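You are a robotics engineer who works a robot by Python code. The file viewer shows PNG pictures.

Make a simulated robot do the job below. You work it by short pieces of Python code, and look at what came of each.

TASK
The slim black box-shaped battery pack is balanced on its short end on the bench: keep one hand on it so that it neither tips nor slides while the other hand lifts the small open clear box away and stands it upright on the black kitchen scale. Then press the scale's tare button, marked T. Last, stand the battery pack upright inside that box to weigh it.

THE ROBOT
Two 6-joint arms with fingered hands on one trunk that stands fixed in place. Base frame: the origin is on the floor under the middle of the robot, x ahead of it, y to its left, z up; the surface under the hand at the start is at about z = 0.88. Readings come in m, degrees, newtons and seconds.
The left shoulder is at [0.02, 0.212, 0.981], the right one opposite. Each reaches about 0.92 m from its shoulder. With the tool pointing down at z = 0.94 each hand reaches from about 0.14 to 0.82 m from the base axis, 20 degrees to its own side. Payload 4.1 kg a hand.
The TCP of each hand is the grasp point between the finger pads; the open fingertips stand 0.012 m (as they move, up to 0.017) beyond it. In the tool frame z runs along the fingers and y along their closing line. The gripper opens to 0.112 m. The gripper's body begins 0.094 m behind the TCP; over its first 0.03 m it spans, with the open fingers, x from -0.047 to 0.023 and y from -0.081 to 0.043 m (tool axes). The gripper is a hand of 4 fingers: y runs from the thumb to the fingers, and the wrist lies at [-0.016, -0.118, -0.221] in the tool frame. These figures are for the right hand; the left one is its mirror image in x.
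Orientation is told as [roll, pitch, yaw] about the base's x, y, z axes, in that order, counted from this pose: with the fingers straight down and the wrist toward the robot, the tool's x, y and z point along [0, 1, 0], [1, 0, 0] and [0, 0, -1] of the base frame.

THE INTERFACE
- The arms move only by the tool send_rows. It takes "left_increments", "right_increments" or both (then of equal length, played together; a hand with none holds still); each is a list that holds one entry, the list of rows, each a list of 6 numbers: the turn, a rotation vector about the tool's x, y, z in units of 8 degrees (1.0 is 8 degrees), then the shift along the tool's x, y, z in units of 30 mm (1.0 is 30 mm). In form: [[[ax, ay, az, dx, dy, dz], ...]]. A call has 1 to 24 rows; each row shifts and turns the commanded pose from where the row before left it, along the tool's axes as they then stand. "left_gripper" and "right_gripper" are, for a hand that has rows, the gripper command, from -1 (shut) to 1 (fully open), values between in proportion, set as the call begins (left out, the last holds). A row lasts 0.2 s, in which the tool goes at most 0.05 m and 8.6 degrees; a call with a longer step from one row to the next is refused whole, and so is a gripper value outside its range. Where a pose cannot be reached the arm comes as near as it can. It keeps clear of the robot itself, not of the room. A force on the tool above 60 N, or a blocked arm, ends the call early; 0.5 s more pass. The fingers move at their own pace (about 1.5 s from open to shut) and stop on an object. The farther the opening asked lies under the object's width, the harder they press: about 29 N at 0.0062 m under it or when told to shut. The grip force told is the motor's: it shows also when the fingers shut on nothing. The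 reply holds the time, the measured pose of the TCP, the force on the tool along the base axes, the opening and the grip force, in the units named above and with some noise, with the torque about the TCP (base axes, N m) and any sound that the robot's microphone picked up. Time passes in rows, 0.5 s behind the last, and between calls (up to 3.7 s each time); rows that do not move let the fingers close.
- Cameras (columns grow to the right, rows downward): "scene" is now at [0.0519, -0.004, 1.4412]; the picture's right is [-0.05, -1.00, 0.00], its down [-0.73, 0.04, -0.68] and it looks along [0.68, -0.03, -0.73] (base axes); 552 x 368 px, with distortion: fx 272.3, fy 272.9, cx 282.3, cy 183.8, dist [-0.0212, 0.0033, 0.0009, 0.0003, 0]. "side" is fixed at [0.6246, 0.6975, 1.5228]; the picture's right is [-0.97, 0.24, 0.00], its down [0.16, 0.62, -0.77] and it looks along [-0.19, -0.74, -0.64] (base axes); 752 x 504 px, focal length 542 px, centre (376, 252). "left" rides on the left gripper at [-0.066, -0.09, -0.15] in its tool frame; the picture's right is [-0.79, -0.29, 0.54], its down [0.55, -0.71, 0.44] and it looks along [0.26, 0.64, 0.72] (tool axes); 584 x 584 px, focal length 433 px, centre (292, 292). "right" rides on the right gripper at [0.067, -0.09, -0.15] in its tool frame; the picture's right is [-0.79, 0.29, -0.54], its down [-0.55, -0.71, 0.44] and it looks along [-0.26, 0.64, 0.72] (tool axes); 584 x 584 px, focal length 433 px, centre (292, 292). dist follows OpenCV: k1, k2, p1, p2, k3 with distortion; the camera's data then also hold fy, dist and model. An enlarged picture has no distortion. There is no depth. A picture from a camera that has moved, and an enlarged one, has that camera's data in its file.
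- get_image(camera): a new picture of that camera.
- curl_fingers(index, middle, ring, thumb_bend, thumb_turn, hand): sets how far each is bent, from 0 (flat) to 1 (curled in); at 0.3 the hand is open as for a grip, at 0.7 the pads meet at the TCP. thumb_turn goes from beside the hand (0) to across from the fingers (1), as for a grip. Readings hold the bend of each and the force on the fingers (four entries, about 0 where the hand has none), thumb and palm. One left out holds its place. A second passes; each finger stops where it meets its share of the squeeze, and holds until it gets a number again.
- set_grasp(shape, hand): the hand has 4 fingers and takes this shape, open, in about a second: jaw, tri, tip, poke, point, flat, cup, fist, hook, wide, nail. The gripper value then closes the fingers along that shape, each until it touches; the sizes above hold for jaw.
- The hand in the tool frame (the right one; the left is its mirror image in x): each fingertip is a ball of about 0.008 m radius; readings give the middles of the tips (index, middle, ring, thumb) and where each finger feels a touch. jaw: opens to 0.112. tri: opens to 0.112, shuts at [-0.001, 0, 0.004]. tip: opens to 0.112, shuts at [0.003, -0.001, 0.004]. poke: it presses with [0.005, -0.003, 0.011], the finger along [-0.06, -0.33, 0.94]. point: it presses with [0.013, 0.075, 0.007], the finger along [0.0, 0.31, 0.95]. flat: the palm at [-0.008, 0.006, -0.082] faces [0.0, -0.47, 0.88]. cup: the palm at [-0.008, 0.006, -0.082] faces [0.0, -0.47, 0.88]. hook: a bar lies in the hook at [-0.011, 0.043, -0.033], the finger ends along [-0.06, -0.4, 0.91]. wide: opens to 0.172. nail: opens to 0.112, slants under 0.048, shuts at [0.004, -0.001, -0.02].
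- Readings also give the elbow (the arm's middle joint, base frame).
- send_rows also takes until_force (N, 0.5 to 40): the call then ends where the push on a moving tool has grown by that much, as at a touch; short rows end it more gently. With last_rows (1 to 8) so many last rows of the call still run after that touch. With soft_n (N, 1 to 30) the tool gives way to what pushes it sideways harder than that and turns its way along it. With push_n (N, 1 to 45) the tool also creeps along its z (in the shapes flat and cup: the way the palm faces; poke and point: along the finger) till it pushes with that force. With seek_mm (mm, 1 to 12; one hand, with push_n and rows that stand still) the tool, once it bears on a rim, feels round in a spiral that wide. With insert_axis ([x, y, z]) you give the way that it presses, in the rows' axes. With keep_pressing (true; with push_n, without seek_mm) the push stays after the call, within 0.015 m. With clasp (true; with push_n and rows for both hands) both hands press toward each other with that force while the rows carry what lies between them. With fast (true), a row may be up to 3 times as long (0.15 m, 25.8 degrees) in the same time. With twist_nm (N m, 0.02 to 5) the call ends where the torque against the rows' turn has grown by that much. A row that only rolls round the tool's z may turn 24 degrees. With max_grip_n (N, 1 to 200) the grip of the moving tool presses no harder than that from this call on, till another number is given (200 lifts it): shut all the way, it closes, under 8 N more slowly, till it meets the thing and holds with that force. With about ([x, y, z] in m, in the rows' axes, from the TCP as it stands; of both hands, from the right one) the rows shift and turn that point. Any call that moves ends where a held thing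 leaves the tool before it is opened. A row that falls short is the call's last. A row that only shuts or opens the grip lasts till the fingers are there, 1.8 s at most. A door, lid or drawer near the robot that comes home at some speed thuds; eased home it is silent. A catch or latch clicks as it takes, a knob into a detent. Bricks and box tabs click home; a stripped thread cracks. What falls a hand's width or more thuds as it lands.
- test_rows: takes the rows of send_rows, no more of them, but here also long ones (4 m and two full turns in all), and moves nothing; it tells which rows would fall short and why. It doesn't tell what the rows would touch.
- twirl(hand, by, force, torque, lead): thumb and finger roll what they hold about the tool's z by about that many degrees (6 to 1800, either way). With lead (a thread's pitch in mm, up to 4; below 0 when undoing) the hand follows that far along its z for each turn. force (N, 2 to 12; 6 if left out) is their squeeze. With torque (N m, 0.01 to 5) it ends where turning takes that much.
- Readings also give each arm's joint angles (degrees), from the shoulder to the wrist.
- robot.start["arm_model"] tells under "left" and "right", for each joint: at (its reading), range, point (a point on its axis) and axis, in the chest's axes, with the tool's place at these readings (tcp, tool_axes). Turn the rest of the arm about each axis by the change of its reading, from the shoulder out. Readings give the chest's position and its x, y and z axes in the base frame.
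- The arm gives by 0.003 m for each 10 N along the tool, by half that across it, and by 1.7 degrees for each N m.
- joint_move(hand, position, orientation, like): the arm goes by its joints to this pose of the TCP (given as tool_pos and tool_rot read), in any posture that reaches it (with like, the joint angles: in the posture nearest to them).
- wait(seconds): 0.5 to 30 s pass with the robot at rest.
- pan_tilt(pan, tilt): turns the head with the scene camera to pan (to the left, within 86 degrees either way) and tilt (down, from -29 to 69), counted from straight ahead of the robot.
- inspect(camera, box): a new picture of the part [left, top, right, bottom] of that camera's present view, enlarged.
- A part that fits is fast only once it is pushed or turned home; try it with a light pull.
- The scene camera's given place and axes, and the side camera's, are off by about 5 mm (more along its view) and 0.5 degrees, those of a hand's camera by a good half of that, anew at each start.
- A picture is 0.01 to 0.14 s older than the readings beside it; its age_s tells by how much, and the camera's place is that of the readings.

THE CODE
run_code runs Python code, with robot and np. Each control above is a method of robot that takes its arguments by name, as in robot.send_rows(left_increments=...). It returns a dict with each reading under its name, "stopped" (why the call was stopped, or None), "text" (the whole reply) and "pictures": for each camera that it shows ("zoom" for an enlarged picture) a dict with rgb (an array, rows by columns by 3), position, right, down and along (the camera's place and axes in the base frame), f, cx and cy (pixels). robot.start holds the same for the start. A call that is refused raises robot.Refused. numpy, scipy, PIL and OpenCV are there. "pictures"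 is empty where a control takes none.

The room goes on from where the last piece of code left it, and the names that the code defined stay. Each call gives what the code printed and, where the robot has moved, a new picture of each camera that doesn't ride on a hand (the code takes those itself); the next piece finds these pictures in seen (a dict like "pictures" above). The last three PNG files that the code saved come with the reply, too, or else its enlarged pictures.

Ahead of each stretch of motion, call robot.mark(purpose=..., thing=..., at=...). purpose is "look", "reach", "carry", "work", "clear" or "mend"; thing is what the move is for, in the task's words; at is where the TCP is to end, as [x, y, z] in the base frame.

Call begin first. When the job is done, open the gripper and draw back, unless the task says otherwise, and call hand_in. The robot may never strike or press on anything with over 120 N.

Request:
begin()

```text
The code runs in /workdir/runs/start0.
time_s: 0.0
left_tool_pos: [0.4137, 0.2101, 1.1676]
left_tool_rot: [-0.1, 0.1, 8.3]
left_wrist_force: [-0.5, 0.3, 0.0]
left_ft_torque: [0.0, -0.02, 0.0]
left_gripper_width: 0.1117
left_grasp_force: 0.0
left_shape: jaw
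left_bend: [0.3, 0.3, 0.3, 0.3, 0.97]
left_finger forces: [0.0, 0.0, 0.0, 0.0, 0.0, 0.1]
left_fingertips: [[-0.0126, 0.0624, 0.0042], [0.0111, 0.0643, 0.0041], [0.0339, 0.0648, -0.0001], [-0.0002, -0.0636, 0.0021]]
left_joint angles: [-35.6, -3.5, 0.0, 107.7, -45.2, 63.5, 53.6]
left_elbow: [0.0295, 0.3329, 1.3337]
right_tool_pos: [0.4454, -0.1289, 1.1965]
right_tool_rot: [0.0, 0.0, 8.2]
right_wrist_force: [0.3, 0.4, -1.3]
right_ft_torque: [0.03, -0.02, 0.02]
right_gripper_width: 0.1115
right_grasp_force: 0.0
right_shape: jaw
right_bend: [0.3, 0.3, 0.3, 0.3, 0.97]
right_finger forces: [0.1, 0.1, 0.1, 0.1, 0.0, 0.0]
right_fingertips: [[0.0118, 0.0629, 0.0044], [-0.0107, 0.0641, 0.0033], [-0.0341, 0.0644, -0.0001], [0.0002, -0.0635, 0.0012]]
right_joint angles: [-40.2, 6.1, 0.0, 93.1, -36.6, 63.2, 37.3]
right_elbow: [0.08, -0.2903, 1.3436]
chest position: [0.0001, 0.0002, 0.9805]
chest axes: [[1.0, 0.0, 0.0], [0.0, 1.0, 0.0], [0.0, 0.0, 1.0]]
head pan, tilt: [-2.8, 47.1]
at 0 s; pictures: scene, side
```

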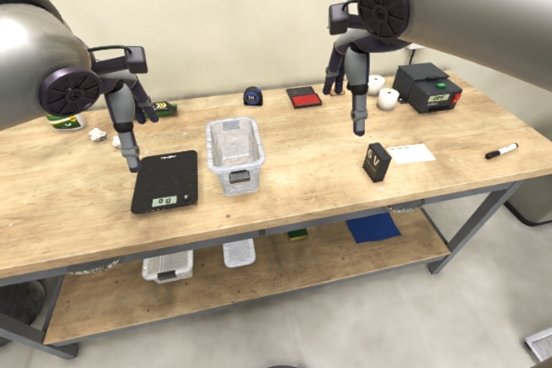

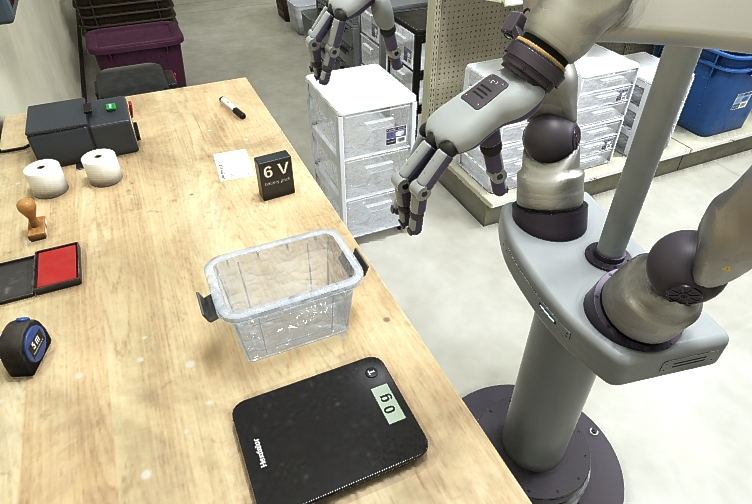

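```python
import numpy as np, cv2
from PIL import Image
st=robot.start
print([k for k in st.keys()])
for c,p in st['pictures'].items():
    print(c,{k:(v if k!='rgb' else v.shape) for k,v in p.items()})
print(st['arm_model'])
Z={}
def zoom(cam,box,name):
    r=robot.inspect(camera=cam,box=box)
    p=r['pictures']['zoom']
    Z[name]=p
    Image.fromarray(np.asarray(p['rgb']).astype(np.uint8)).save(name+'.png')
    print(name,{k:(v if k!='rgb' else v.shape) for k,v in p.items()})
    return p
zoom('scene',[335,125,425,195],'s_bat')
zoom('side',[225,130,325,220],'d_bat')
zoom('scene',[190,105,290,205],'s_box')
```

```text
['stopped', 'text', 'time_s', 'left_tool_pos', 'left_tool_rot', 'left_wrist_force', 'left_ft_torque', 'left_gripper_width', 'left_grasp_force', 'left_shape', 'left_bend', 'left_finger forces', 'left_fingertips', 'left_joint angles', 'left_elbow', 'right_tool_pos', 'right_tool_rot', 'right_wrist_force', 'right_ft_torque', 'right_gripper_width', 'right_grasp_force', 'right_shape', 'right_bend', 'right_finger forces', 'right_fingertips', 'right_joint angles', 'right_elbow', 'chest position', 'chest axes', 'head pan, tilt', 'pictures', 'arm_model']
scene {'position': array([ 0.0519, -0.004 ,  1.4412]), 'right': array([-0.0481, -0.9988,  0.    ]), 'down': array([-0.7312,  0.0352, -0.6812]), 'along': array([ 0.6805, -0.0328, -0.7321]), 'f': 272.3, 'cx': 282.3, 'cy': 183.8, 'fy': 272.9, 'dist': array([-0.0212,  0.0033,  0.0009,  0.0003,  0.    ]), 'model': 'radial', 'age_s': 0.122, 'rgb': (368, 552, 3)}
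right {'position': array([ 0.3464, -0.0764,  1.3481]), 'right': array([ 0.397 , -0.7434,  0.5382]), 'down': array([-0.6242, -0.6486, -0.4356]), 'along': array([ 0.6729, -0.1631, -0.7215]), 'f': 433.1, 'cx': 292.0, 'cy': 292.0, 'age_s': 0.123, 'rgb': (584, 584, 3)}
left {'position': array([0.3334, 0.1325, 1.3173]), 'right': array([-0.1707, -0.8253, -0.5383]), 'down': array([-0.7825,  0.4455, -0.435 ]), 'along': array([ 0.5988,  0.3471, -0.7218]), 'f': 433.1, 'cx': 292.0, 'cy': 292.0, 'age_s': 0.1, 'rgb': (584, 584, 3)}
side {'position': array([0.6246, 0.6975, 1.5228]), 'right': array([-0.9696,  0.2446,  0.    ]), 'down': array([ 0.1572,  0.6231, -0.7662]), 'along': array([-0.1874, -0.7429, -0.6427]), 'f': 541.8, 'cx': 376.0, 'cy': 252.0, 'age_s': 0.104, 'rgb': (504, 752, 3)}
{'left': {'at': [-35.59, -3.51, 0.0, 107.74, -45.2, 63.45, 53.6], 'range': [[-129.0, 129.0], [-84.0, 118.0], [0.0, 0.0], [2.0, 147.0], [-164.0, 164.0], [-115.0, 115.0], [-172.0, 172.0]], 'point': [[0.02, 0.1566, -0.1514], [0.02, 0.2119, 0.0], [0.0144, 0.2539, 0.1033], [0.031, 0.3327, 0.3538], [0.1091, 0.2847, 0.3853], [0.2941, 0.2099, 0.4084], [0.3358, 0.2159, 0.3525]], 'axis': [[0.0, 0.3429, 0.9394], [0.582, 0.7639, -0.2788], [0.0, 0.0, 0.0], [0.582, 0.7639, -0.2788], [-0.7882, 0.6143, 0.0376], [0.5521, 0.6787, 0.4844], [-0.5956, -0.0855, 0.7987]], 'slides': [False, False, False, False, False, False, False], 'tcp': [0.4134, 0.2103, 0.187], 'tool_axes': [[-0.142, 0.9899, 0.0001], [0.9899, 0.142, -0.0001], [-0.0001, 0.0, -1.0]]}, 'right': {'at': [-40.23, 6.14, 0.0, 93.15, -36.63, 63.17, 37.26], 'range': [[-129.0, 129.0], [-84.0, 118.0], [0.0, 0.0], [2.0, 147.0], [-164.0, 164.0], [-115.0, 115.0], [-172.0, 172.0]], 'point': [[0.02, -0.1566, -0.1514], [0.02, -0.2119, 0.0], [0.0291, -0.2427, 0.1069], [0.078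, -0.2914, 0.3608], [0.1502, -0.2414, 0.4018], [0.3311, -0.1615, 0.4374], [0.3728, -0.1555, 0.3815]], 'axis': [[0.0, 0.3429, -0.9394], [-0.6458, 0.7172, 0.2618], [0.0, 0.0, 0.0], [-0.6458, 0.7172, 0.2618], [0.7535, 0.654, 0.0669], [-0.5918, 0.719, -0.3644], [0.5957, 0.0856, -0.7987]], 'slides': [False, False, False, False, False, False, False], 'tcp': [0.4457, -0.1284, 0.216], 'tool_axes': [[-0.1422, 0.9898, 0.0], [0.9899, 0.1422, 0.0], [0.0, 0.0, -1.0]]}}
s_bat {'position': array([ 0.0519, -0.004 ,  1.4412]), 'right': array([-0.0481, -0.9988,  0.    ]), 'down': array([-0.7312,  0.0352, -0.6812]), 'along': array([ 0.6805, -0.0328, -0.7321]), 'f': 1442.7, 'cx': -244.0, 'cy': 313.1, 'age_s': 0.122, 'rgb': (372, 552, 3)}
d_bat {'position': array([0.6246, 0.6975, 1.5228]), 'right': array([-0.9696,  0.2446,  0.    ]), 'down': array([ 0.1572,  0.6231, -0.7662]), 'along': array([-0.1874, -0.7429, -0.6427]), 'f': 3033.8, 'cx': 941.6, 'cy': 683.2, 'age_s': 0.104, 'rgb': (504, 752, 3)}
s_box {'position': array([ 0.0519, -0.004 ,  1.4412]), 'right': array([-0.0481, -0.9988,  0.    ]), 'down': array([-0.7312,  0.0352, -0.6812]), 'along': array([ 0.6805, -0.0328, -0.7321]), 'f': 1011.3, 'cx': 433.8, 'cy': 293.5, 'age_s': 0.122, 'rgb': (372, 552, 3)}
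at 0 s; pictures: s_bat.png, d_bat.png, s_box.png
```

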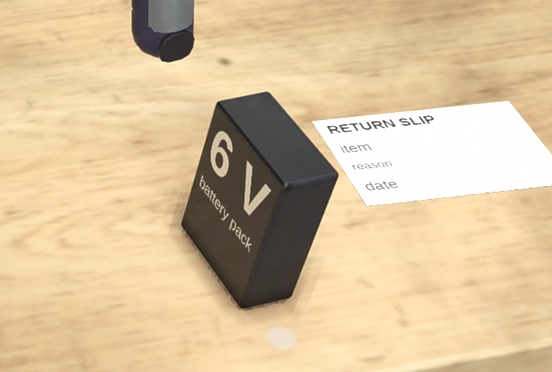

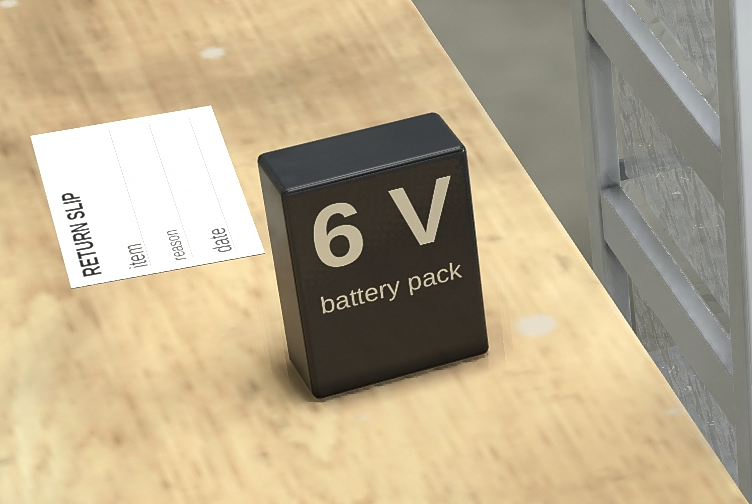

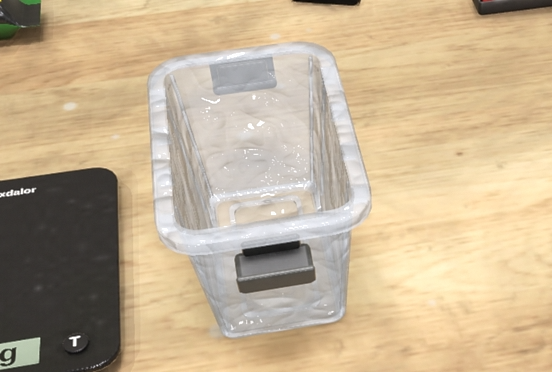

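```python
zoom('side',[185,215,385,375],'d_box')
zoom('side',[220,345,440,504],'d_scale')
zoom('scene',[120,140,215,220],'s_scale')
```

```text
d_box {'position': array([0.6246, 0.6975, 1.5228]), 'right': array([-0.9696,  0.2446,  0.    ]), 'down': array([ 0.1572,  0.6231, -0.7662]), 'along': array([-0.1874, -0.7429, -0.6427]), 'f': 1706.5, 'cx': 662.6, 'cy': 116.6, 'age_s': 0.104, 'rgb': (504, 752, 3)}
d_scale {'position': array([0.6246, 0.6975, 1.5228]), 'right': array([-0.9696,  0.2446,  0.    ]), 'down': array([ 0.1572,  0.6231, -0.7662]), 'along': array([-0.1874, -0.7429, -0.6427]), 'f': 1717.3, 'cx': 521.8, 'cy': -294.8, 'age_s': 0.104, 'rgb': (504, 752, 3)}
s_scale {'position': array([ 0.0519, -0.004 ,  1.4412]), 'right': array([-0.0481, -0.9988,  0.    ]), 'down': array([-0.7312,  0.0352, -0.6812]), 'along': array([ 0.6805, -0.0328, -0.7321]), 'f': 1259.5, 'cx': 810.3, 'cy': 204.2, 'age_s': 0.122, 'rgb': (372, 552, 3)}
at 0 s; pictures: d_box.png, d_scale.png, s_scale.png
```

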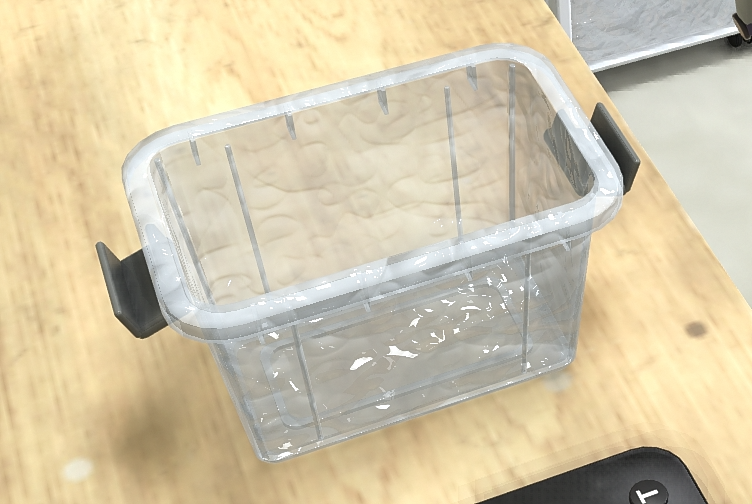

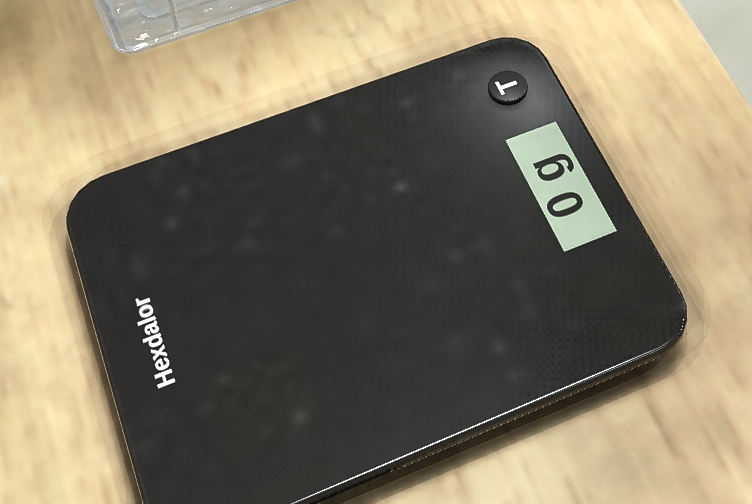

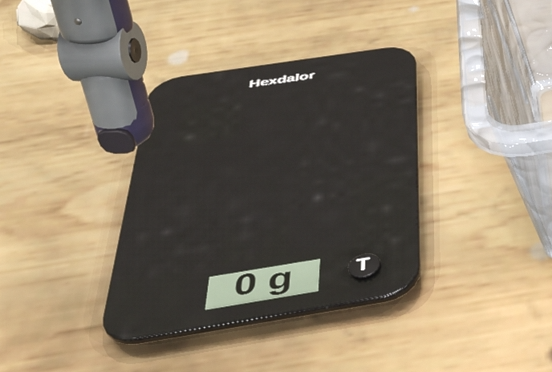

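```python
for c in ['left','right']:
    Image.fromarray(np.asarray(st['pictures'][c]['rgb']).astype(np.uint8)).save('h_'+c+'.png')
```

```text
at 0 s; pictures: h_left.png, h_right.png
```

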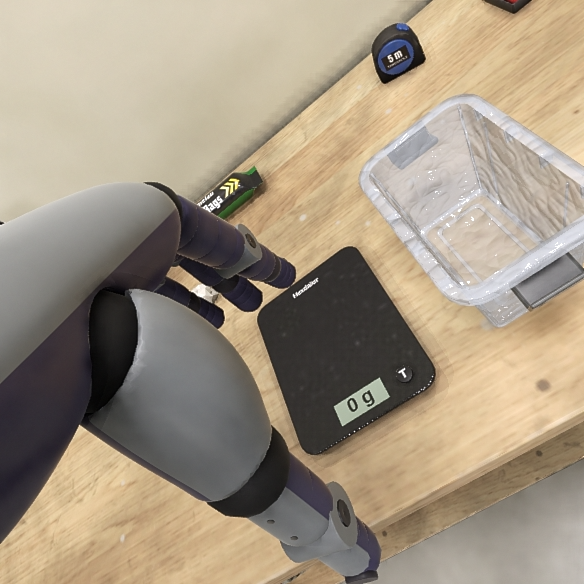

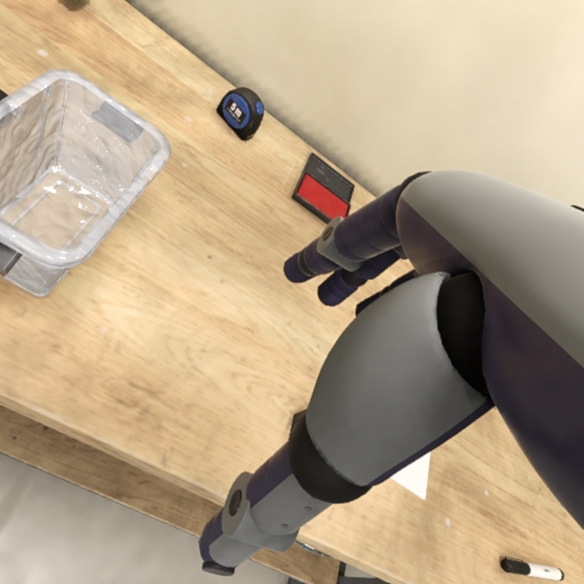

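```python
def ray(p,uv):
    u,v=uv
    fx=p['f']; fy=p.get('fy',fx)
    x=(u-p['cx'])/fx; y=(v-p['cy'])/fy
    if 'dist' in p and p['dist'] is not None:
        pt=cv2.undistortPoints(np.array([[[u,v]]],float),np.array([[fx,0,p['cx']],[0,fy,p['cy']],[0,0,1]]),np.array(p['dist']))
        x,y=pt[0,0]
    d=x*np.array(p['right'])+y*np.array(p['down'])+np.array(p['along'])
    return np.array(p['position']),d/np.linalg.norm(d)
def proj(p,X):
    d=np.array(X)-np.array(p['position'])
    x=d@p['right']/(d@p['along']); y=d@p['down']/(d@p['along'])
    if 'dist' in p and p['dist'] is not None:
        k1,k2,p1,p2,k3=p['dist']; r2=x*x+y*y
        k=1+k1*r2+k2*r2*r2+k3*r2**3
        x,y=x*k+2*p1*x*y+p2*(r2+2*x*x), y*k+p1*(r2+2*y*y)+2*p2*x*y
    return np.array([p['f']*x+p['cx'],p.get('fy',p['f'])*y+p['cy']])
def tri(*obs):
    A=np.zeros((3,3));b=np.zeros(3);R=[]
    for p,uv in obs:
        o,d=ray(p,uv);M=np.eye(3)-np.outer(d,d);A+=M;b+=M@o;R.append((o,M))
    X=np.linalg.solve(A,b)
    return X.round(4),[round(float(np.linalg.norm(M@(X-o))),4) for o,M in R]
def onz(p,uv,z):
    o,d=ray(p,uv);return (o+d*(z-o[2])/d[2]).round(4)
L0=st['pictures']['left'];R0=st['pictures']['right']
print('bat top far-left',tri((Z['s_bat'],(217,101)),(Z['d_bat'],(281,194))))
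print('bat top near-left',tri((Z['s_bat'],(285,186)),(Z['d_bat'],(466,149))))
print('bat top near-right',tri((Z['s_bat'],(339,174)),(Z['d_bat'],(437,112))))
print('bat top far-right',tri((Z['s_bat'],(269,91)),(Z['d_bat'],(257,155))))
print('bat bot far-left',tri((Z['s_bat'],(181,226)),(Z['d_bat'],(315,400))))
print('bat bot near-left',tri((Z['s_bat'],(242,309)),(Z['d_bat'],(489,353))))
print('slip',tri((Z['s_bat'],(313,121)),(Z['d_bat'],(71,288))),tri((Z['s_bat'],(367,206)),(Z['d_bat'],(264,253))),tri((Z['s_bat'],(510,101)),(Z['d_bat'],(31,135))))
print('T',tri((Z['s_scale'],(363.5,264)),(Z['d_scale'],(507,86)),(L0,(404,373))))
print('T',tri((Z['s_scale'],(363.5,264)),(Z['d_scale'],(507,86))))
for a,b,c in [((208,277),(564,251),(334,406)),((319,259),(506,140),(379,377)),((319,291),(556,122),(389,397)),((205,310),(616,232),(343,427))]:
    print('lcd',tri((Z['s_scale'],a),(Z['d_scale'],b),(L0,c)),tri((Z['s_scale'],a),(Z['d_scale'],b)))
zoom('left',[345,80,584,340],'l_box')
zoom('right',[0,60,200,310],'r_box')
zoom('left',[245,235,450,465],'l_scale')
```

```text
bat top far-left (array([ 0.6246, -0.2677,  0.9682]), [0.0041, 0.0041])
bat top near-left (array([ 0.5574, -0.2825,  0.9689]), [0.0045, 0.0045])
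bat top near-right (array([ 0.5642, -0.3112,  0.9693]), [0.0044, 0.0044])
bat top far-right (array([ 0.6307, -0.2965,  0.9687]), [0.0041, 0.0041])
bat bot far-left (array([ 0.6245, -0.2682,  0.8794]), [0.0041, 0.0041])
bat bot near-left (array([ 0.558 , -0.2834,  0.8804]), [0.005, 0.005])
slip (array([ 0.7104, -0.3699,  0.8797]), [0.0046, 0.0046]) (array([ 0.6349, -0.3773,  0.8796]), [0.0045, 0.0045]) (array([ 0.7229, -0.4959,  0.88  ]), [0.0047, 0.0047])
T (array([0.5162, 0.2279, 0.8991]), [0.0057, 0.004, 0.0018])
T (array([0.5171, 0.2275, 0.8992]), [0.0049, 0.0049])
lcd (array([0.513 , 0.3137, 0.8971]), [0.0054, 0.0038, 0.0017]) (array([0.5139, 0.3134, 0.8971]), [0.0046, 0.0046])
lcd (array([0.5233, 0.2548, 0.8973]), [0.0055, 0.0039, 0.0016]) (array([0.524 , 0.2542, 0.8971]), [0.0047, 0.0047])
lcd (array([0.4996, 0.2507, 0.897 ]), [0.0064, 0.004, 0.0024]) (array([0.5006, 0.2497, 0.8966]), [0.0051, 0.0051])
lcd (array([0.4892, 0.3096, 0.8961]), [0.0063, 0.0038, 0.0027]) (array([0.4907, 0.3093, 0.8962]), [0.005, 0.005])
l_box {'position': array([0.3334, 0.1325, 1.3173]), 'right': array([-0.1707, -0.8253, -0.5383]), 'down': array([-0.7825,  0.4455, -0.435 ]), 'along': array([ 0.5988,  0.3471, -0.7218]), 'f': 972.8, 'cx': -71.9, 'cy': 476.2, 'age_s': 0.1, 'rgb': (584, 584, 3)}
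r_box {'position': array([ 0.3464, -0.0764,  1.3481]), 'right': array([ 0.397 , -0.7434,  0.5382]), 'down': array([-0.6242, -0.6486, -0.4356]), 'along': array([ 0.6729, -0.1631, -0.7215]), 'f': 1011.7, 'cx': 682.1, 'cy': 542.0, 'age_s': 0.123, 'rgb': (584, 584, 3)}
l_scale {'position': array([0.3334, 0.1325, 1.3173]), 'right': array([-0.1707, -0.8253, -0.5383]), 'down': array([-0.7825,  0.4455, -0.435 ]), 'along': array([ 0.5988,  0.3471, -0.7218]), 'f': 1099.7, 'cx': 151.1, 'cy': 144.7, 'age_s': 0.1, 'rgb': (584, 584, 3)}
at 0 s; pictures: l_box.png, r_box.png, l_scale.png
```

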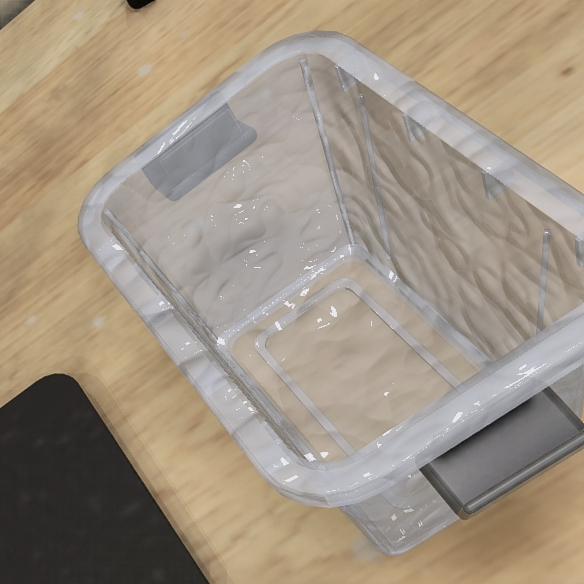

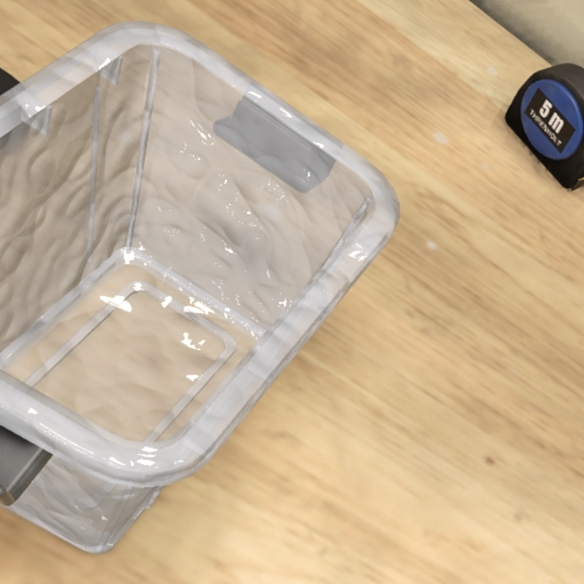

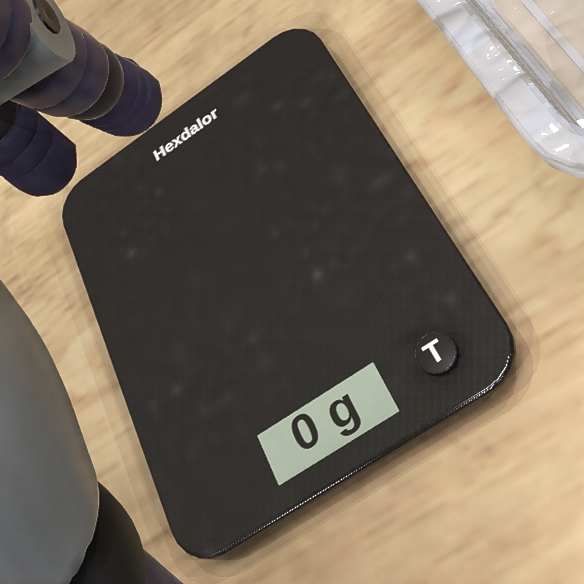

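```python
from scipy.spatial.transform import Rotation as Rot
R0m=np.array([[0,1,0],[1,0,0],[0,0,-1]],float).T
def Rof(rpy): return Rot.from_euler('xyz',rpy,degrees=True).as_matrix()@R0m
def rpyof(R): return Rot.from_matrix(R@R0m.T).as_euler('xyz',degrees=True)
def tips(r,h):
    R=Rof(r[h+'_tool_rot']);p=np.array(r[h+'_tool_pos'])
    return np.array([p+R@np.array(t) for t in r[h+'_fingertips']])
print(Rof(st['left_tool_rot']).T)
def zo(cam,box,name,pts=None):
    p=zoom(cam,box,name)
    if pts is not None:
        im=np.ascontiguousarray(np.asarray(p['rgb']).astype(np.uint8))
        for X in pts:
            u=proj(p,X); d=(np.array(X)-p['position'])@p['along']
            cv2.circle(im,(int(round(u[0])),int(round(u[1]))),int(round(p['f']*0.008/d)),(255,0,0),1)
            print(np.round(X,4),u.round(1))
        Image.fromarray(im).save(name+'.png')
T=np.vstack([tips(st,'left'),tips(st,'right')])
zo('scene',[95,85,185,180],'s_lt',T[:4])
zo('scene',[305,60,395,145],'s_rt',T[4:])
zo('side',[380,140,520,245],'d_lt',T[:4])
```

```text
[[-0.144359    0.98952384 -0.00174533]
 [ 0.98952428  0.14435598 -0.00174533]
 [-0.0014751  -0.001979   -0.99999695]]
s_lt {'position': array([ 0.0519, -0.004 ,  1.4412]), 'right': array([-0.0481, -0.9988,  0.    ]), 'down': array([-0.7312,  0.0352, -0.6812]), 'along': array([ 0.6805, -0.0328, -0.7321]), 'f': 1053.9, 'cx': 832.0, 'cy': 386.9, 'age_s': 0.122, 'rgb': (372, 552, 3)}
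[0.4773 0.2066 1.1633] [331.4 139. ]
[0.4757 0.2304 1.1634] [278.1 142.2]
[0.4729 0.253  1.1675] [221.9 139.3]
[0.3508 0.2007 1.1656] [253.1 324.4]
s_rt {'position': array([ 0.0519, -0.004 ,  1.4412]), 'right': array([-0.0481, -0.9988,  0.    ]), 'down': array([-0.7312,  0.0352, -0.6812]), 'along': array([ 0.6805, -0.0328, -0.7321]), 'f': 1180.3, 'cx': -19.5, 'cy': 540.2, 'age_s': 0.122, 'rgb': (372, 552, 3)}
[ 0.506  -0.1082  1.1921] [176.8 144.2]
[ 0.5104 -0.1303  1.1932] [227.5 135.3]
[ 0.514  -0.1535  1.1966] [281.4 122.2]
[ 0.3825 -0.1378  1.1953] [319.8 312.6]
d_lt {'position': array([0.6246, 0.6975, 1.5228]), 'right': array([-0.9696,  0.2446,  0.    ]), 'down': array([ 0.1572,  0.6231, -0.7662]), 'along': array([-0.1874, -0.7429, -0.6427]), 'f': 2600.4, 'cx': 20.8, 'cy': 537.6, 'age_s': 0.104, 'rgb': (504, 752, 3)}
[0.4773 0.2066 1.1633] [115.9 314.1]
[0.4757 0.2304 1.1634] [149.9 369.9]
[0.4729 0.253  1.1675] [190.6 410.9]
[0.3508 0.2007 1.1656] [596.8 221.9]
at 0 s; pictures: s_lt.png, s_rt.png, d_lt.png
```

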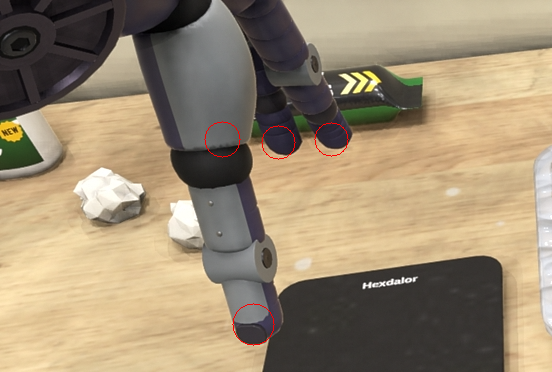

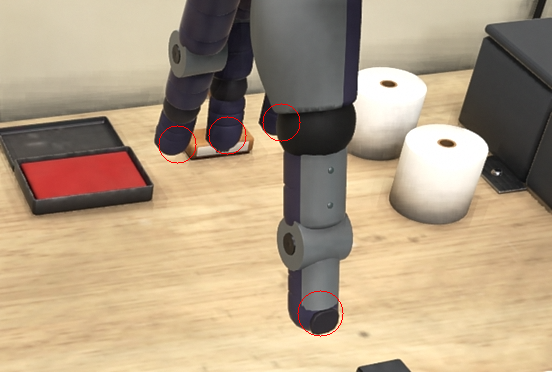

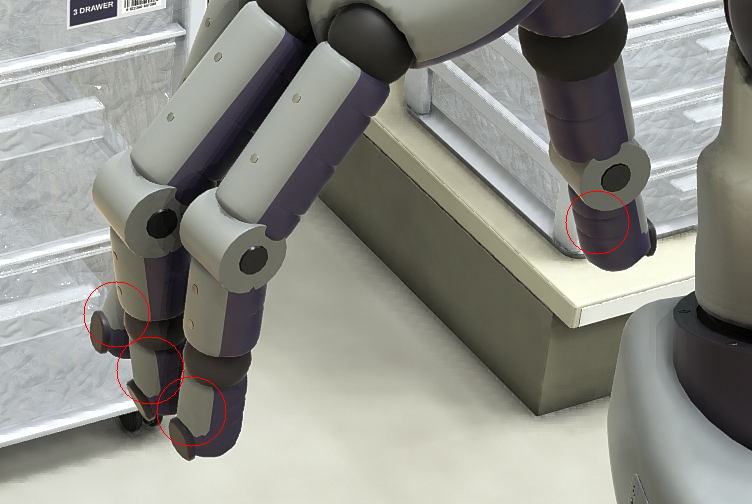

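```python
from scipy.optimize import least_squares
camof={'s':'scene','d':'side','l':'left','r':'right'}
obs={ # name: list of (zoom name, uv)
 'b1':[('s_bat',(217,101)),('d_bat',(281,194))],
 'b2':[('s_bat',(285,186)),('d_bat',(466,149))],
 'b3':[('s_bat',(339,174)),('d_bat',(437,112))],
 'b4':[('s_bat',(269,91)),('d_bat',(257,155))],
 'b5':[('s_bat',(181,226)),('d_bat',(315,400))],
 'b6':[('s_bat',(242,309)),('d_bat',(489,353))],
 'p1':[('s_bat',(313,121)),('d_bat',(71,288))],
 'p2':[('s_bat',(367,206)),('d_bat',(264,253))],
 'p3':[('s_bat',(510,101)),('d_bat',(31,135))],
 'T':[('s_scale',(363.5,264)),('d_scale',(507,86)),('l_scale',(435,352))],
 'c1':[('s_scale',(208,277)),('d_scale',(564,251)),('l_scale',(257,436))],
 'c2':[('s_scale',(319,259)),('d_scale',(506,140)),('l_scale',(374,362))],
 'c3':[('s_scale',(319,291)),('d_scale',(556,122)),('l_scale',(399,410))],
 'c4':[('s_scale',(205,310)),('d_scale',(616,232)),('l_scale',(279,485))],
 'spot':[('s_box',(70,106)),('d_box',(77,468)),('l_box',(98,323))],
}
known=[(T[0],'s_lt',(333,132)),(T[1],'s_lt',(280,137)),(T[3],'s_lt',(258,320)),(T[4],'s_rt',(173,137)),(T[5],'s_rt',(226,132)),(T[7],'s_rt',(314,311)),
       (T[2],'d_lt',(208,425)),(T[3],'d_lt',(616,238))]
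cams=['s','d','l','r']
def corr(p,c):
    q=dict(p);Rm=Rot.from_rotvec(c[3:]).as_matrix()
    B=np.array([p['right'],p['down'],p['along']]).T
    q['position']=np.array(p['position'])+B@c[:3]
    B2=B@Rm
    q['right'],q['down'],q['along']=B2.T
    return q
def BA(obs,known,extra=None):
    names=list(obs)
    X0=np.array([tri(*[(Z[z],uv) for z,uv in obs[n]])[0] for n in names])
    def res(v):
        C={c:v[6*i:6*i+6] for i,c in enumerate(cams)};X=v[24:].reshape(-1,3);r=[]
        for c in cams:
            s=1 if c in 'sd' else 0.6
            r+=list(C[c][:3]/(np.array([.003,.003,.005])*s))+list(C[c][3:]/(np.radians(0.35)*s))
        for n,x in zip(names,X):
            for z,uv in obs[n]:
                p=corr(Z[z],C[z[0]]);r+=list((proj(p,x)-uv)/p['f']/0.001)
        for x,z,uv in known:
            p=corr(Z[z],C[z[0]]);r+=list((proj(p,x)-uv)/p['f']/0.003)
        if extra: r+=extra(dict(zip(names,X)))
        return np.array(r)
    s=least_squares(res,np.r_[np.zeros(24),X0.ravel()],x_scale=0.001)
    return {c:s.x[6*i:6*i+6] for i,c in enumerate(cams)},dict(zip(names,s.x[24:].reshape(-1,3))),s
def ex(X):
    zs=[X[n][2] for n in ['p1','p2','p3','spot']]
    return [(z-np.mean(zs))/0.0005 for z in zs]+[(np.mean(zs)-0.88)/0.004]
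C,X,s=BA(obs,known,ex)
print(s.cost)
for c in C: print(c,(C[c][:3]*1000).round(1),np.degrees(C[c][3:]).round(2))
for n in X: print(n,X[n].round(4))
def cz(z): return corr(Z[z],C[z[0]])
# box features
print('rib top',tri((cz('d_box'),(228,146)),(cz('l_box'),(358,108))))
print('rib top2',tri((cz('d_box'),(447,88)),(cz('l_box'),(547,230))))
print('latch near',tri((cz('s_box'),(239,292)),(cz('l_box'),(464,518))))
print('bottom near-left',tri((cz('s_box'),(226,336)),(cz('l_box'),(392,555)),(cz('d_box'),(574,366))))
print('bottom near-right',tri((cz('s_box'),(343,320)),(cz('r_box'),(106,553))))
for z in [0.98,0.99,1.0,1.01]:
    print(z,[onz(cz('d_box'),uv,z) for uv in [(300,95),(400,270)]],[onz(cz('s_box'),uv,z) for uv in [(150,150),(356,140)]])
```

```text
3168.5321978573397
s [-29.3  -9.2 -10.5] [-1.4   3.45  0.05]
d [-24.7  64.   78. ] [ 6.95  3.59 -0.68]
l [  8.1   2.4 -42.3] [ 0.25 -0.57 -4.2 ]
r [-0.  0. -0.] [ 0. -0. -0.]
b1 [ 0.5702 -0.2652  1.0095]
b2 [ 0.5066 -0.2766  1.0138]
b3 [ 0.5117 -0.3036  1.0158]
b4 [ 0.5746 -0.2924  1.0115]
b5 [ 0.5636 -0.2668  0.931 ]
b6 [ 0.501  -0.2785  0.9359]
p1 [ 0.6322 -0.356   0.9465]
p2 [ 0.5635 -0.3618  0.9472]
p3 [ 0.6414 -0.4762  0.948 ]
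T [0.4921 0.204  0.9248]
c1 [0.488  0.2866 0.9198]
c2 [0.4985 0.2297 0.922 ]
c3 [0.4763 0.2251 0.9214]
c4 [0.4657 0.2821 0.9186]
spot [0.6919 0.1963 0.9557]
rib top (array([0.6388, 0.052 , 1.0275]), [0.0154, 0.0154])
rib top2 (array([0.542 , 0.0241, 1.0249]), [0.0153, 0.0153])
latch near (array([0.4812, 0.0826, 0.9829]), [0.0065, 0.0065])
bottom near-left (array([0.5012, 0.1063, 0.9147]), [0.0035, 0.0122, 0.0106])
bottom near-right (array([0.5387, 0.0302, 0.8853]), [0.0077, 0.0077])
0.98 [array([ 0.5928, -0.0324,  0.98  ]), array([0.5685, 0.1119, 0.98  ])] [array([0.6166, 0.1552, 0.98  ]), array([0.6222, 0.0099, 0.98  ])]
0.99 [array([ 0.594 , -0.0165,  0.99  ]), array([0.5702, 0.1246, 0.99  ])] [array([0.6047, 0.1525, 0.99  ]), array([0.6102, 0.0102, 0.99  ])]
1.0 [array([ 5.951e-01, -6.000e-04,  1.000e+00]), array([0.5719, 0.1372, 1.    ])] [array([0.5929, 0.1497, 1.    ]), array([0.5982, 0.0105, 1.    ])]
1.01 [array([0.5963, 0.0153, 1.01  ]), array([0.5736, 0.1499, 1.01  ])] [array([0.581, 0.147, 1.01 ]), array([0.5862, 0.0108, 1.01  ])]
at 0 s; pictures: none, as the robot has not moved
```

```python
for z,uv in obs['spot']: print(z,onz(Z[z],uv,0.88))
for z,uv in [('r_box',(441,138)),('r_box',(431,245)),('r_box',(492,71)),('l_box',(144,71)),('l_box',(30,322))]: print(z,uv,onz(Z[z],uv,0.88))
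obs.pop('spot')
def ex(X):
    zs=[X[n][2] for n in ['p1','p2','p3']]
    return [(z-np.mean(zs))/0.0005 for z in zs]+[(np.mean(zs)-0.88)/0.004]
C,X,s=BA(obs,known,ex)
print(s.cost)
for c in C: print(c,(C[c][:3]*1000).round(1),np.degrees(C[c][3:]).round(2))
for n in X: print(n,X[n].round(4))
print('rib top',tri((cz('d_box'),(228,146)),(cz('l_box'),(358,108))))
print('rib top2',tri((cz('d_box'),(447,88)),(cz('l_box'),(547,230))))
print('latch near',tri((cz('s_box'),(239,292)),(cz('l_box'),(464,518))))
print('bottom near-left',tri((cz('s_box'),(226,336)),(cz('l_box'),(392,555)),(cz('d_box'),(574,366))))
print('bottom near-right',tri((cz('s_box'),(343,320)),(cz('r_box'),(106,553))))
for z in [0.98,0.99,1.0,1.01]:
    print(z,[onz(cz('d_box'),uv,z) for uv in [(300,95),(400,270)]],[onz(cz('s_box'),uv,z) for uv in [(150,150),(356,140)]])
```

```text
s_box [0.8239 0.2924 0.88  ]
d_box [0.7673 0.1366 0.88  ]
l_box [0.7385 0.2102 0.88  ]
r_box (441, 138) [0.9196 0.1127 0.88  ]
r_box (431, 245) [0.8341 0.0599 0.88  ]
r_box (492, 71) [1.0177 0.134  0.88  ]
l_box (144, 71) [0.9209 0.1182 0.88  ]
l_box (30, 322) [0.7681 0.2497 0.88  ]
6.342367887304725
s [ 1.1  0.3 -3.8] [-0.28 -0.06 -0.08]
d [-2.  -1.2  2.4] [ 0.2  -0.15 -0.1 ]
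l [ 1.4 -1.6 -0.7] [ 0.16  0.14 -0.09]
r [ 0. -0.  0.] [ 0.  0. -0.]
b1 [ 0.6267 -0.2718  0.9671]
b2 [ 0.5593 -0.2873  0.9678]
b3 [ 0.5664 -0.3162  0.9682]
b4 [ 0.6329 -0.3009  0.9675]
b5 [ 0.6261 -0.2724  0.8779]
b6 [ 0.5595 -0.2883  0.8791]
p1 [ 0.7127 -0.3748  0.8781]
p2 [ 0.637  -0.3826  0.8781]
p3 [ 0.7259 -0.5021  0.8781]
T [0.5159 0.2254 0.8991]
c1 [0.5124 0.3111 0.8971]
c2 [0.5229 0.2518 0.8969]
c3 [0.4997 0.2477 0.8968]
c4 [0.4893 0.307  0.8963]
rib top (array([0.6764, 0.05  , 0.9904]), [0.003, 0.003])
rib top2 (array([0.5703, 0.0293, 0.9917]), [0.0002, 0.0002])
latch near (array([0.4935, 0.0991, 0.9685]), [0.0001, 0.0001])
bottom near-left (array([0.5306, 0.1244, 0.8811]), [0.0011, 0.0002, 0.0011])
bottom near-right (array([0.5474, 0.0394, 0.8765]), [0.0001, 0.0001])
0.98 [array([0.642, 0.002, 0.98 ]), array([0.6088, 0.1385, 0.98  ])] [array([0.6251, 0.172 , 0.98  ]), array([0.6297, 0.0244, 0.98  ])]
0.99 [array([0.6417, 0.0147, 0.99  ]), array([0.6091, 0.1487, 0.99  ])] [array([0.6127, 0.1682, 0.99  ]), array([0.6171, 0.0238, 0.99  ])]
1.0 [array([0.6414, 0.0275, 1.    ]), array([0.6095, 0.159 , 1.    ])] [array([0.6003, 0.1644, 1.    ]), array([0.6046, 0.0232, 1.    ])]
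1.01 [array([0.6411, 0.0403, 1.01  ]), array([0.6098, 0.1692, 1.01  ])] [array([0.5879, 0.1605, 1.01  ]), array([0.5921, 0.0225, 1.01  ])]
at 0 s; pictures: none, as the robot has not moved
```

```python
def sdf(P,cx,cy,yaw,a,b,r):
    c,s=np.cos(yaw),np.sin(yaw)
    d=P[:,:2]-[cx,cy];q=np.abs(np.c_[d@[c,s],d@[-s,c]])-[a-r,b-r]
    return np.linalg.norm(np.maximum(q,0),axis=1)+np.minimum(q.max(1),0)-r
def onzf(p,uv,z):
    o,d=ray(p,uv);return o+d*(z-o[2])/d[2]
inner={'d_box':[(152,165),(185,136),(300,105),(400,80),(490,58),(520,61),(570,130),(596,175),(570,205),(480,232),(380,262),(280,292),(225,307)],
 's_box':[(166,80),(185,68),(245,60),(300,54),(318,66),(333,130),(349,195),(338,210),(270,220),(200,231),(177,222),(171,150)],
 'l_box':[(104,205),(130,172),(200,118),(290,58),(325,56),(420,122),(520,190),(575,228),(540,337),(440,402),(350,458),(310,460)],
 'r_box':[(145,45),(200,70),(300,135),(362,182),(373,205),(20,126),(100,70),(170,438),(120,440),(40,393)]}
def res(v):
    P=np.array([onzf(cz(z),uv,v[6]) for z in inner for uv in inner[z]])
    return sdf(P,*v[:6])
s=least_squares(res,[0.61,0.09,0.2,0.09,0.055,0.015,1.0],loss='soft_l1',f_scale=0.001)
print(s.x.round(4),np.degrees(s.x[2]),(s.fun*1000).round(1))
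rim=s.x
def rr(cx,cy,yaw,a,b,r,z):
    P=[]
    for k,(sx,sy) in enumerate([(1,1),(-1,1),(-1,-1),(1,-1)]):
        for t in np.linspace(0,np.pi/2,8)+k*np.pi/2:
            P.append([sx*(a-r)+r*np.cos(t),sy*(b-r)+r*np.sin(t)])
    P=np.array(P);c,s=np.cos(yaw),np.sin(yaw)
    return np.c_[cx+P@[c,-s],cy+P@[s,c],np.full(len(P),z)]
def draw(p,polys,name=None):
    im=np.ascontiguousarray(np.asarray(p['rgb']).astype(np.uint8))
    for P in polys:
        cv2.polylines(im,[(np.array([proj(p,x) for x in P])*16).round().astype(np.int32)],True,(255,0,0),1,cv2.LINE_AA,4)
    if name: Image.fromarray(im).save(name+'.png')
    return im
sc={'d_scale':[(110,175),(250,122),(400,66),(480,39),(560,80),(620,190),(675,285),(660,345),(500,413),(320,490),(70,240),(110,400),(140,495)],
    's_scale':[(190,75),(280,61),(380,48),(416,80),(419,170),(421,255),(385,296),(260,317),(140,335),(107,300),(125,200)],
    'l_scale':[(100,166),(200,92),(275,37),(335,60),(420,190),(500,315),(490,388),(350,474),(230,546),(165,510),(110,350),(70,235)]}
def res2(v):
    P=np.array([onzf(cz(z),uv,0.8968) for z in sc for uv in sc[z]])
    return sdf(P,*v[:6])
s=least_squares(res2,[0.58,0.3,0.17,0.1,0.08,0.015],loss='soft_l1',f_scale=0.001)
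print(s.x.round(4),np.degrees(s.x[2]),(s.fun*1000).round(1)); scl=s.x
polys=[rr(*rim),rr(*rim[:3],rim[3]+0.011,rim[4]+0.011,rim[5]+0.011,rim[6]-0.003),rr(*rim[:3],0.078,0.045,0.008,0.879),rr(*scl,0.8968)]
for z in ['d_box','l_box','s_box']: draw(cz(z),polys,'o_'+z)
```

```text
[0.6115 0.0946 0.1774 0.0913 0.0576 0.0178 1.0024] 10.164833836415502 [ 3.2  2.9  3.2  2.   0.7  0.1  0.1 -0.4  0.3  0.4  0.4  0.5  2.3 -1.2
 -1.4 -1.1 -1.6 -1.7 -2.7 -2.5 -0.4 -1.6 -1.  -0.6 -1.3  2.8  5.3  5.
  1.3 -0.2 -0.5  0.1  0.3  0.6  0.4  0.2  0.4 -0.5 -3.2 -0.2 -1.1 -0.6
 -0.3 -0.2 -0.3  1.1  0.5]
[0.5906 0.2931 0.1744 0.1087 0.0842 0.015 ] 9.991984688046047 [-2.7 -0.6  1.3  0.9  0.3 -0.9 -0.6 -0.   0.1  0.3  2.3  3.8  2.4 -1.7
 -0.2 -1.1  0.1  0.9  1.1  0.5  0.5 -0.9  0.1  1.  -0.5 -0.3 -0.4 -0.4
 -0.4 -1.1  0.2  0.5  0.1  0.  -0.6 -1. ]
at 0 s; pictures: o_d_box.png, o_l_box.png, o_s_box.png
```

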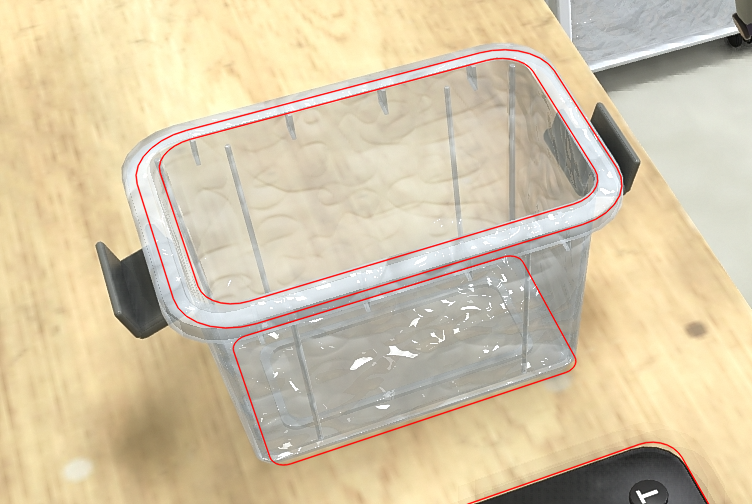

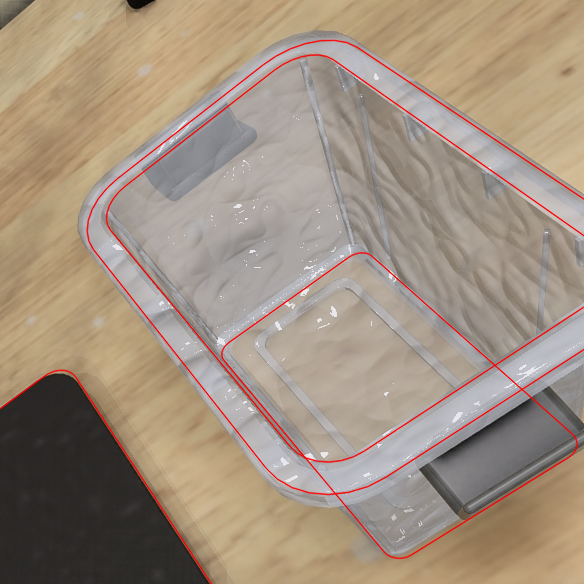

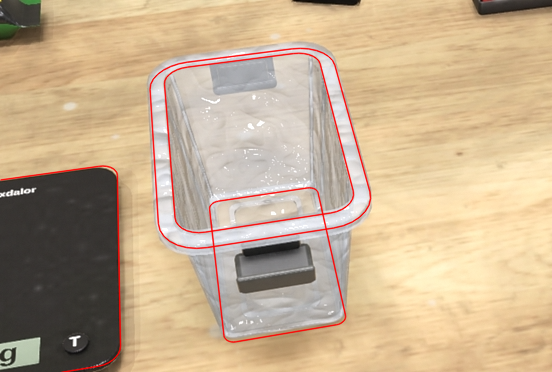

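```python
from scipy.spatial.transform import Slerp
cur=dict(st)
def pose(h): return np.array(cur[h+'_tool_pos'],float),Rof(cur[h+'_tool_rot'])
def rows_from(p,R,seq):
    out=[]
    for q,Q in seq:
        a=Rot.from_matrix(R.T@Q).as_rotvec(degrees=True)/8; d=R.T@(np.array(q)-p)/0.03
        out.append([float(x) for x in np.r_[a,d]]); p,R=np.array(q,float),Q
    return out
def test(h,wps):
    p,R=pose(h)
    r=robot.test_rows(**{h+'_increments':[rows_from(p,R,[(q,Rof(e)) for q,e in wps])]})
    print(r['text'])
test('right',[((0.596,-0.294,1.02),(0,0,13)),((0.596,-0.294,0.946),(0,0,13)),((0.596,-0.294,1.06),(0,0,13)),((0.6,0,1.13),(0,0,12)),((0.606,0.315,1.13),(0,0,10)),((0.606,0.315,0.967),(0,0,10))])
test('left',[((0.612,0.094,1.08),(0,0,-80)),((0.612,0.094,0.97),(0,0,-80)),((0.612,0.094,1.02),(0,0,-80)),((0.606,0.31,1.02),(0,0,-80)),((0.606,0.31,0.99),(0,0,-80)),((0.606,0.31,1.07),(0,0,-80)),((0.44,0.23,1.05),(0,-10,10)),((0.44,0.23,0.9),(0,-10,10))])
am=st['arm_model']
def fk(h,q):
    m=am[h];Tm=np.eye(4);pts=[]
    for i in range(7):
        ax=np.array(m['axis'][i]);pt=np.array(m['point'][i])
        pts.append(Tm[:3,:3]@pt+Tm[:3,3])
        if np.linalg.norm(ax)<0.5: continue
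        Rm=Rot.from_rotvec(ax/np.linalg.norm(ax)*np.radians(q[i]-m['at'][i])).as_matrix()
        A=np.eye(4);A[:3,:3]=Rm;A[:3,3]=pt-Rm@pt;Tm=Tm@A
    off=np.array([0,0,0.9805])
    return Tm[:3,:3]@np.array(m['tcp'])+Tm[:3,3]+off,Tm[:3,:3]@np.array(m['tool_axes']).T,np.array(pts)+off
def ik(h,p,R,q0):
    def f(q):
        a,B,_=fk(h,q);return np.r_[(a-p)*10,Rot.from_matrix(B.T@R).as_rotvec(),q[2]]
    s=least_squares(f,q0);return s.x,s.cost
for h,wps in [('right',[((0.596,-0.294,0.946),(0,0,13)),((0.6,0,1.13),(0,0,12)),((0.606,0.315,1.13),(0,0,10)),((0.606,0.315,0.967),(0,0,10))]),('left',[((0.612,0.094,0.98),(0,0,-80)),((0.606,0.31,0.99),(0,0,-80)),((0.44,0.23,0.9),(0,-10,10)),((0.44,0.23,0.9),(0,-10,-20)),((0.42,0.48,1.1),(0,0,0))])]:
    q=np.array(am[h]['at'])
    for p,e in wps:
        q,c=ik(h,np.array(p),Rof(e),q);print(h,p,e,q.round(0),round(c,6),fk(h,q)[2][[3,5]].round(3).tolist())
```

```text
right hand would fall short: row 5, 6 (row 5: the arm is stretched; short by 0.197 m and 1.0 degrees; no clear posture reaches the last pose from here; it does with the tool turned by [25.0, -17.0, 0.0] degrees about the base axes)
right fingertips at the last pose, as now bent (base frame): [[0.666, 0.338, 0.963], [0.671, 0.316, 0.963], [0.675, 0.293, 0.967], [0.543, 0.304, 0.965]]
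left hand would fall short: row 1, 4, 5, 6, 7, 8 (row 1: the arm is stretched; short by 0.009 m and 3.0 degrees; another posture of the arm reaches the last pose)
left fingertips at the last pose, as now bent (base frame): [[0.504, 0.23, 0.907], [0.501, 0.252, 0.907], [0.496, 0.275, 0.911], [0.378, 0.22, 0.887]]
right (0.596, -0.294, 0.946) (0, 0, 13) [ -1.  26.  -0.  97. -23.  23.  -0.] 0.0 [[0.215, -0.32, 1.281], [0.485, -0.337, 1.167]]
right (0.6, 0, 1.13) (0, 0, 12) [-37.  38.  -0.  63. -34.  59.  31.] 0.0 [[0.226, -0.159, 1.288], [0.488, -0.041, 1.351]]
right (0.606, 0.315, 1.13) (0, 0, 10) [-55.  72.  -0.  23. -45.  55.  51.] 0.081582 [[0.23, 0.04, 1.161], [0.43, 0.215, 1.289]]
right (0.606, 0.315, 0.967) (0, 0, 10) [-52.  83.   0.  22. -43.  57.  52.] 0.014295 [[0.249, 0.061, 1.093], [0.465, 0.249, 1.167]]
left (0.612, 0.094, 0.98) (0, 0, -80) [-13.  50.  -0.  45.  15.  76. -71.] 0.0 [[0.32, 0.219, 1.204], [0.608, 0.213, 1.201]]
left (0.606, 0.31, 0.99) (0, 0, -80) [  6.  58.   0.   9.  18. 107. -81.] 0.000175 [[0.353, 0.304, 1.124], [0.597, 0.428, 1.211]]
left (0.44, 0.23, 0.9) (0, -10, 10) [-11.  13.  -0. 131.  71. -31. -68.] 0.0 [[0.138, 0.311, 1.321], [0.285, 0.219, 1.098]]
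left (0.44, 0.23, 0.9) (0, -10, -20) [ -4.  10.  -0. 135.  17.  -9. -42.] 0.0 [[0.122, 0.329, 1.321], [0.3, 0.299, 1.098]]
left (0.42, 0.48, 1.1) (0, 0, 0) [ 17.  -1.  -0.  90.  -7.  49. -21.] 0.0 [[0.052, 0.349, 1.327], [0.302, 0.497, 1.321]]
at 0 s; pictures: scene, side
```

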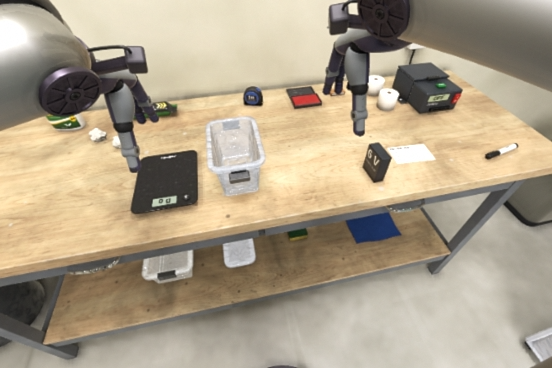

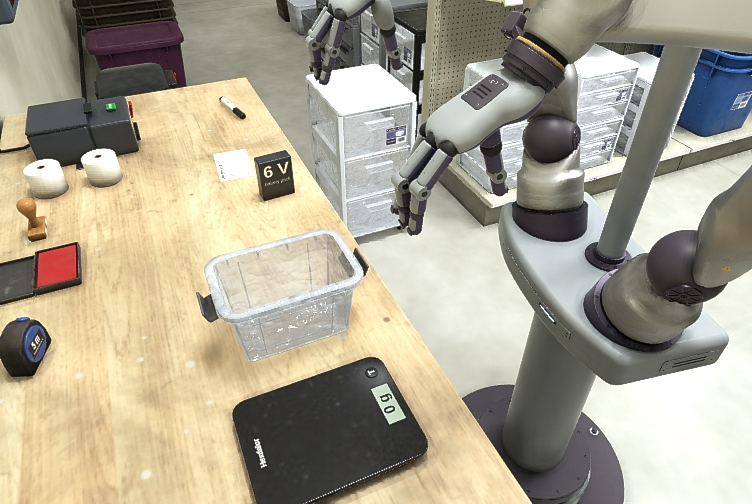

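```python
zoom('side',[380,0,600,245],'d_hand')
zoom('side',[290,0,420,95],'d_rhand')
pl,Rl=np.array(st['left_tool_pos']),Rof(st['left_tool_rot'])
def on_toolx(p,uv,x,P=pl,R=Rl):
    o,d=ray(p,uv);o=R.T@(o-P);d=R.T@d;return (o+d*(x-o[0])/d[0]).round(4)
for n,uv,x in [('ringPIP',(254,260),0.044),('midPIP',(161,223),0.021),('thIP',(616,177),0.011),('ringMCP',(368,42),0.032),('ringDIP',(218,358),0.034),('ringtip',(208,425),0.034),('thMCP',(573,42),0.0),('thtip',(616,238),0.0),('ringPIPouter',(182,222),0.034)]:
    print(n,on_toolx(cz('d_lt'),uv,x))
pr,Rr=np.array(st['right_tool_pos']),Rof(st['right_tool_rot'])
def intool(X,P,R): return (R.T@(X-P)).round(4)
Z['r_0']=R0;Z['l_0']=L0
print('r thumb IP',intool(tri((cz('s_rt'),(290,243)),(cz('r_0'),(235,503)))[0],pr,Rr))
print('r index PIP',intool(tri((cz('s_rt'),(176,55)),(cz('r_0'),(328,233)))[0],pr,Rr))
print('r thumb MCP',intool(tri((cz('s_rt'),(319,122)),(cz('r_0'),(333,457)))[0],pr,Rr))
```

```text
d_hand {'position': array([0.6246, 0.6975, 1.5228]), 'right': array([-0.9696,  0.2446,  0.    ]), 'down': array([ 0.1572,  0.6231, -0.7662]), 'along': array([-0.1874, -0.7429, -0.6427]), 'f': 1114.5, 'cx': 141.5, 'cy': 518.4, 'age_s': 0.104, 'rgb': (504, 752, 3)}
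d_rhand {'position': array([0.6246, 0.6975, 1.5228]), 'right': array([-0.9696,  0.2446,  0.    ]), 'down': array([ 0.1572,  0.6231, -0.7662]), 'along': array([-0.1874, -0.7429, -0.6427]), 'f': 2874.1, 'cx': 487.4, 'cy': 1336.9, 'age_s': 0.104, 'rgb': (504, 752, 3)}
ringPIP [ 0.044   0.0611 -0.0498]
midPIP [ 0.021   0.072  -0.0479]
thIP [ 0.011  -0.0526 -0.024 ]
ringMCP [ 0.032   0.0314 -0.0889]
ringDIP [ 0.034   0.063  -0.0183]
ringtip [ 0.034   0.0646 -0.0001]
thMCP [ 0.     -0.0424 -0.0567]
thtip [ 0.     -0.0641  0.0028]
ringPIPouter [ 0.034   0.0734 -0.0563]
r thumb IP [ 0.012  -0.0573 -0.0226]
r index PIP [ 0.0215  0.0474 -0.0401]
r thumb MCP [ 0.0061 -0.0467 -0.0599]
at 0 s; pictures: d_hand.png, d_rhand.png
```

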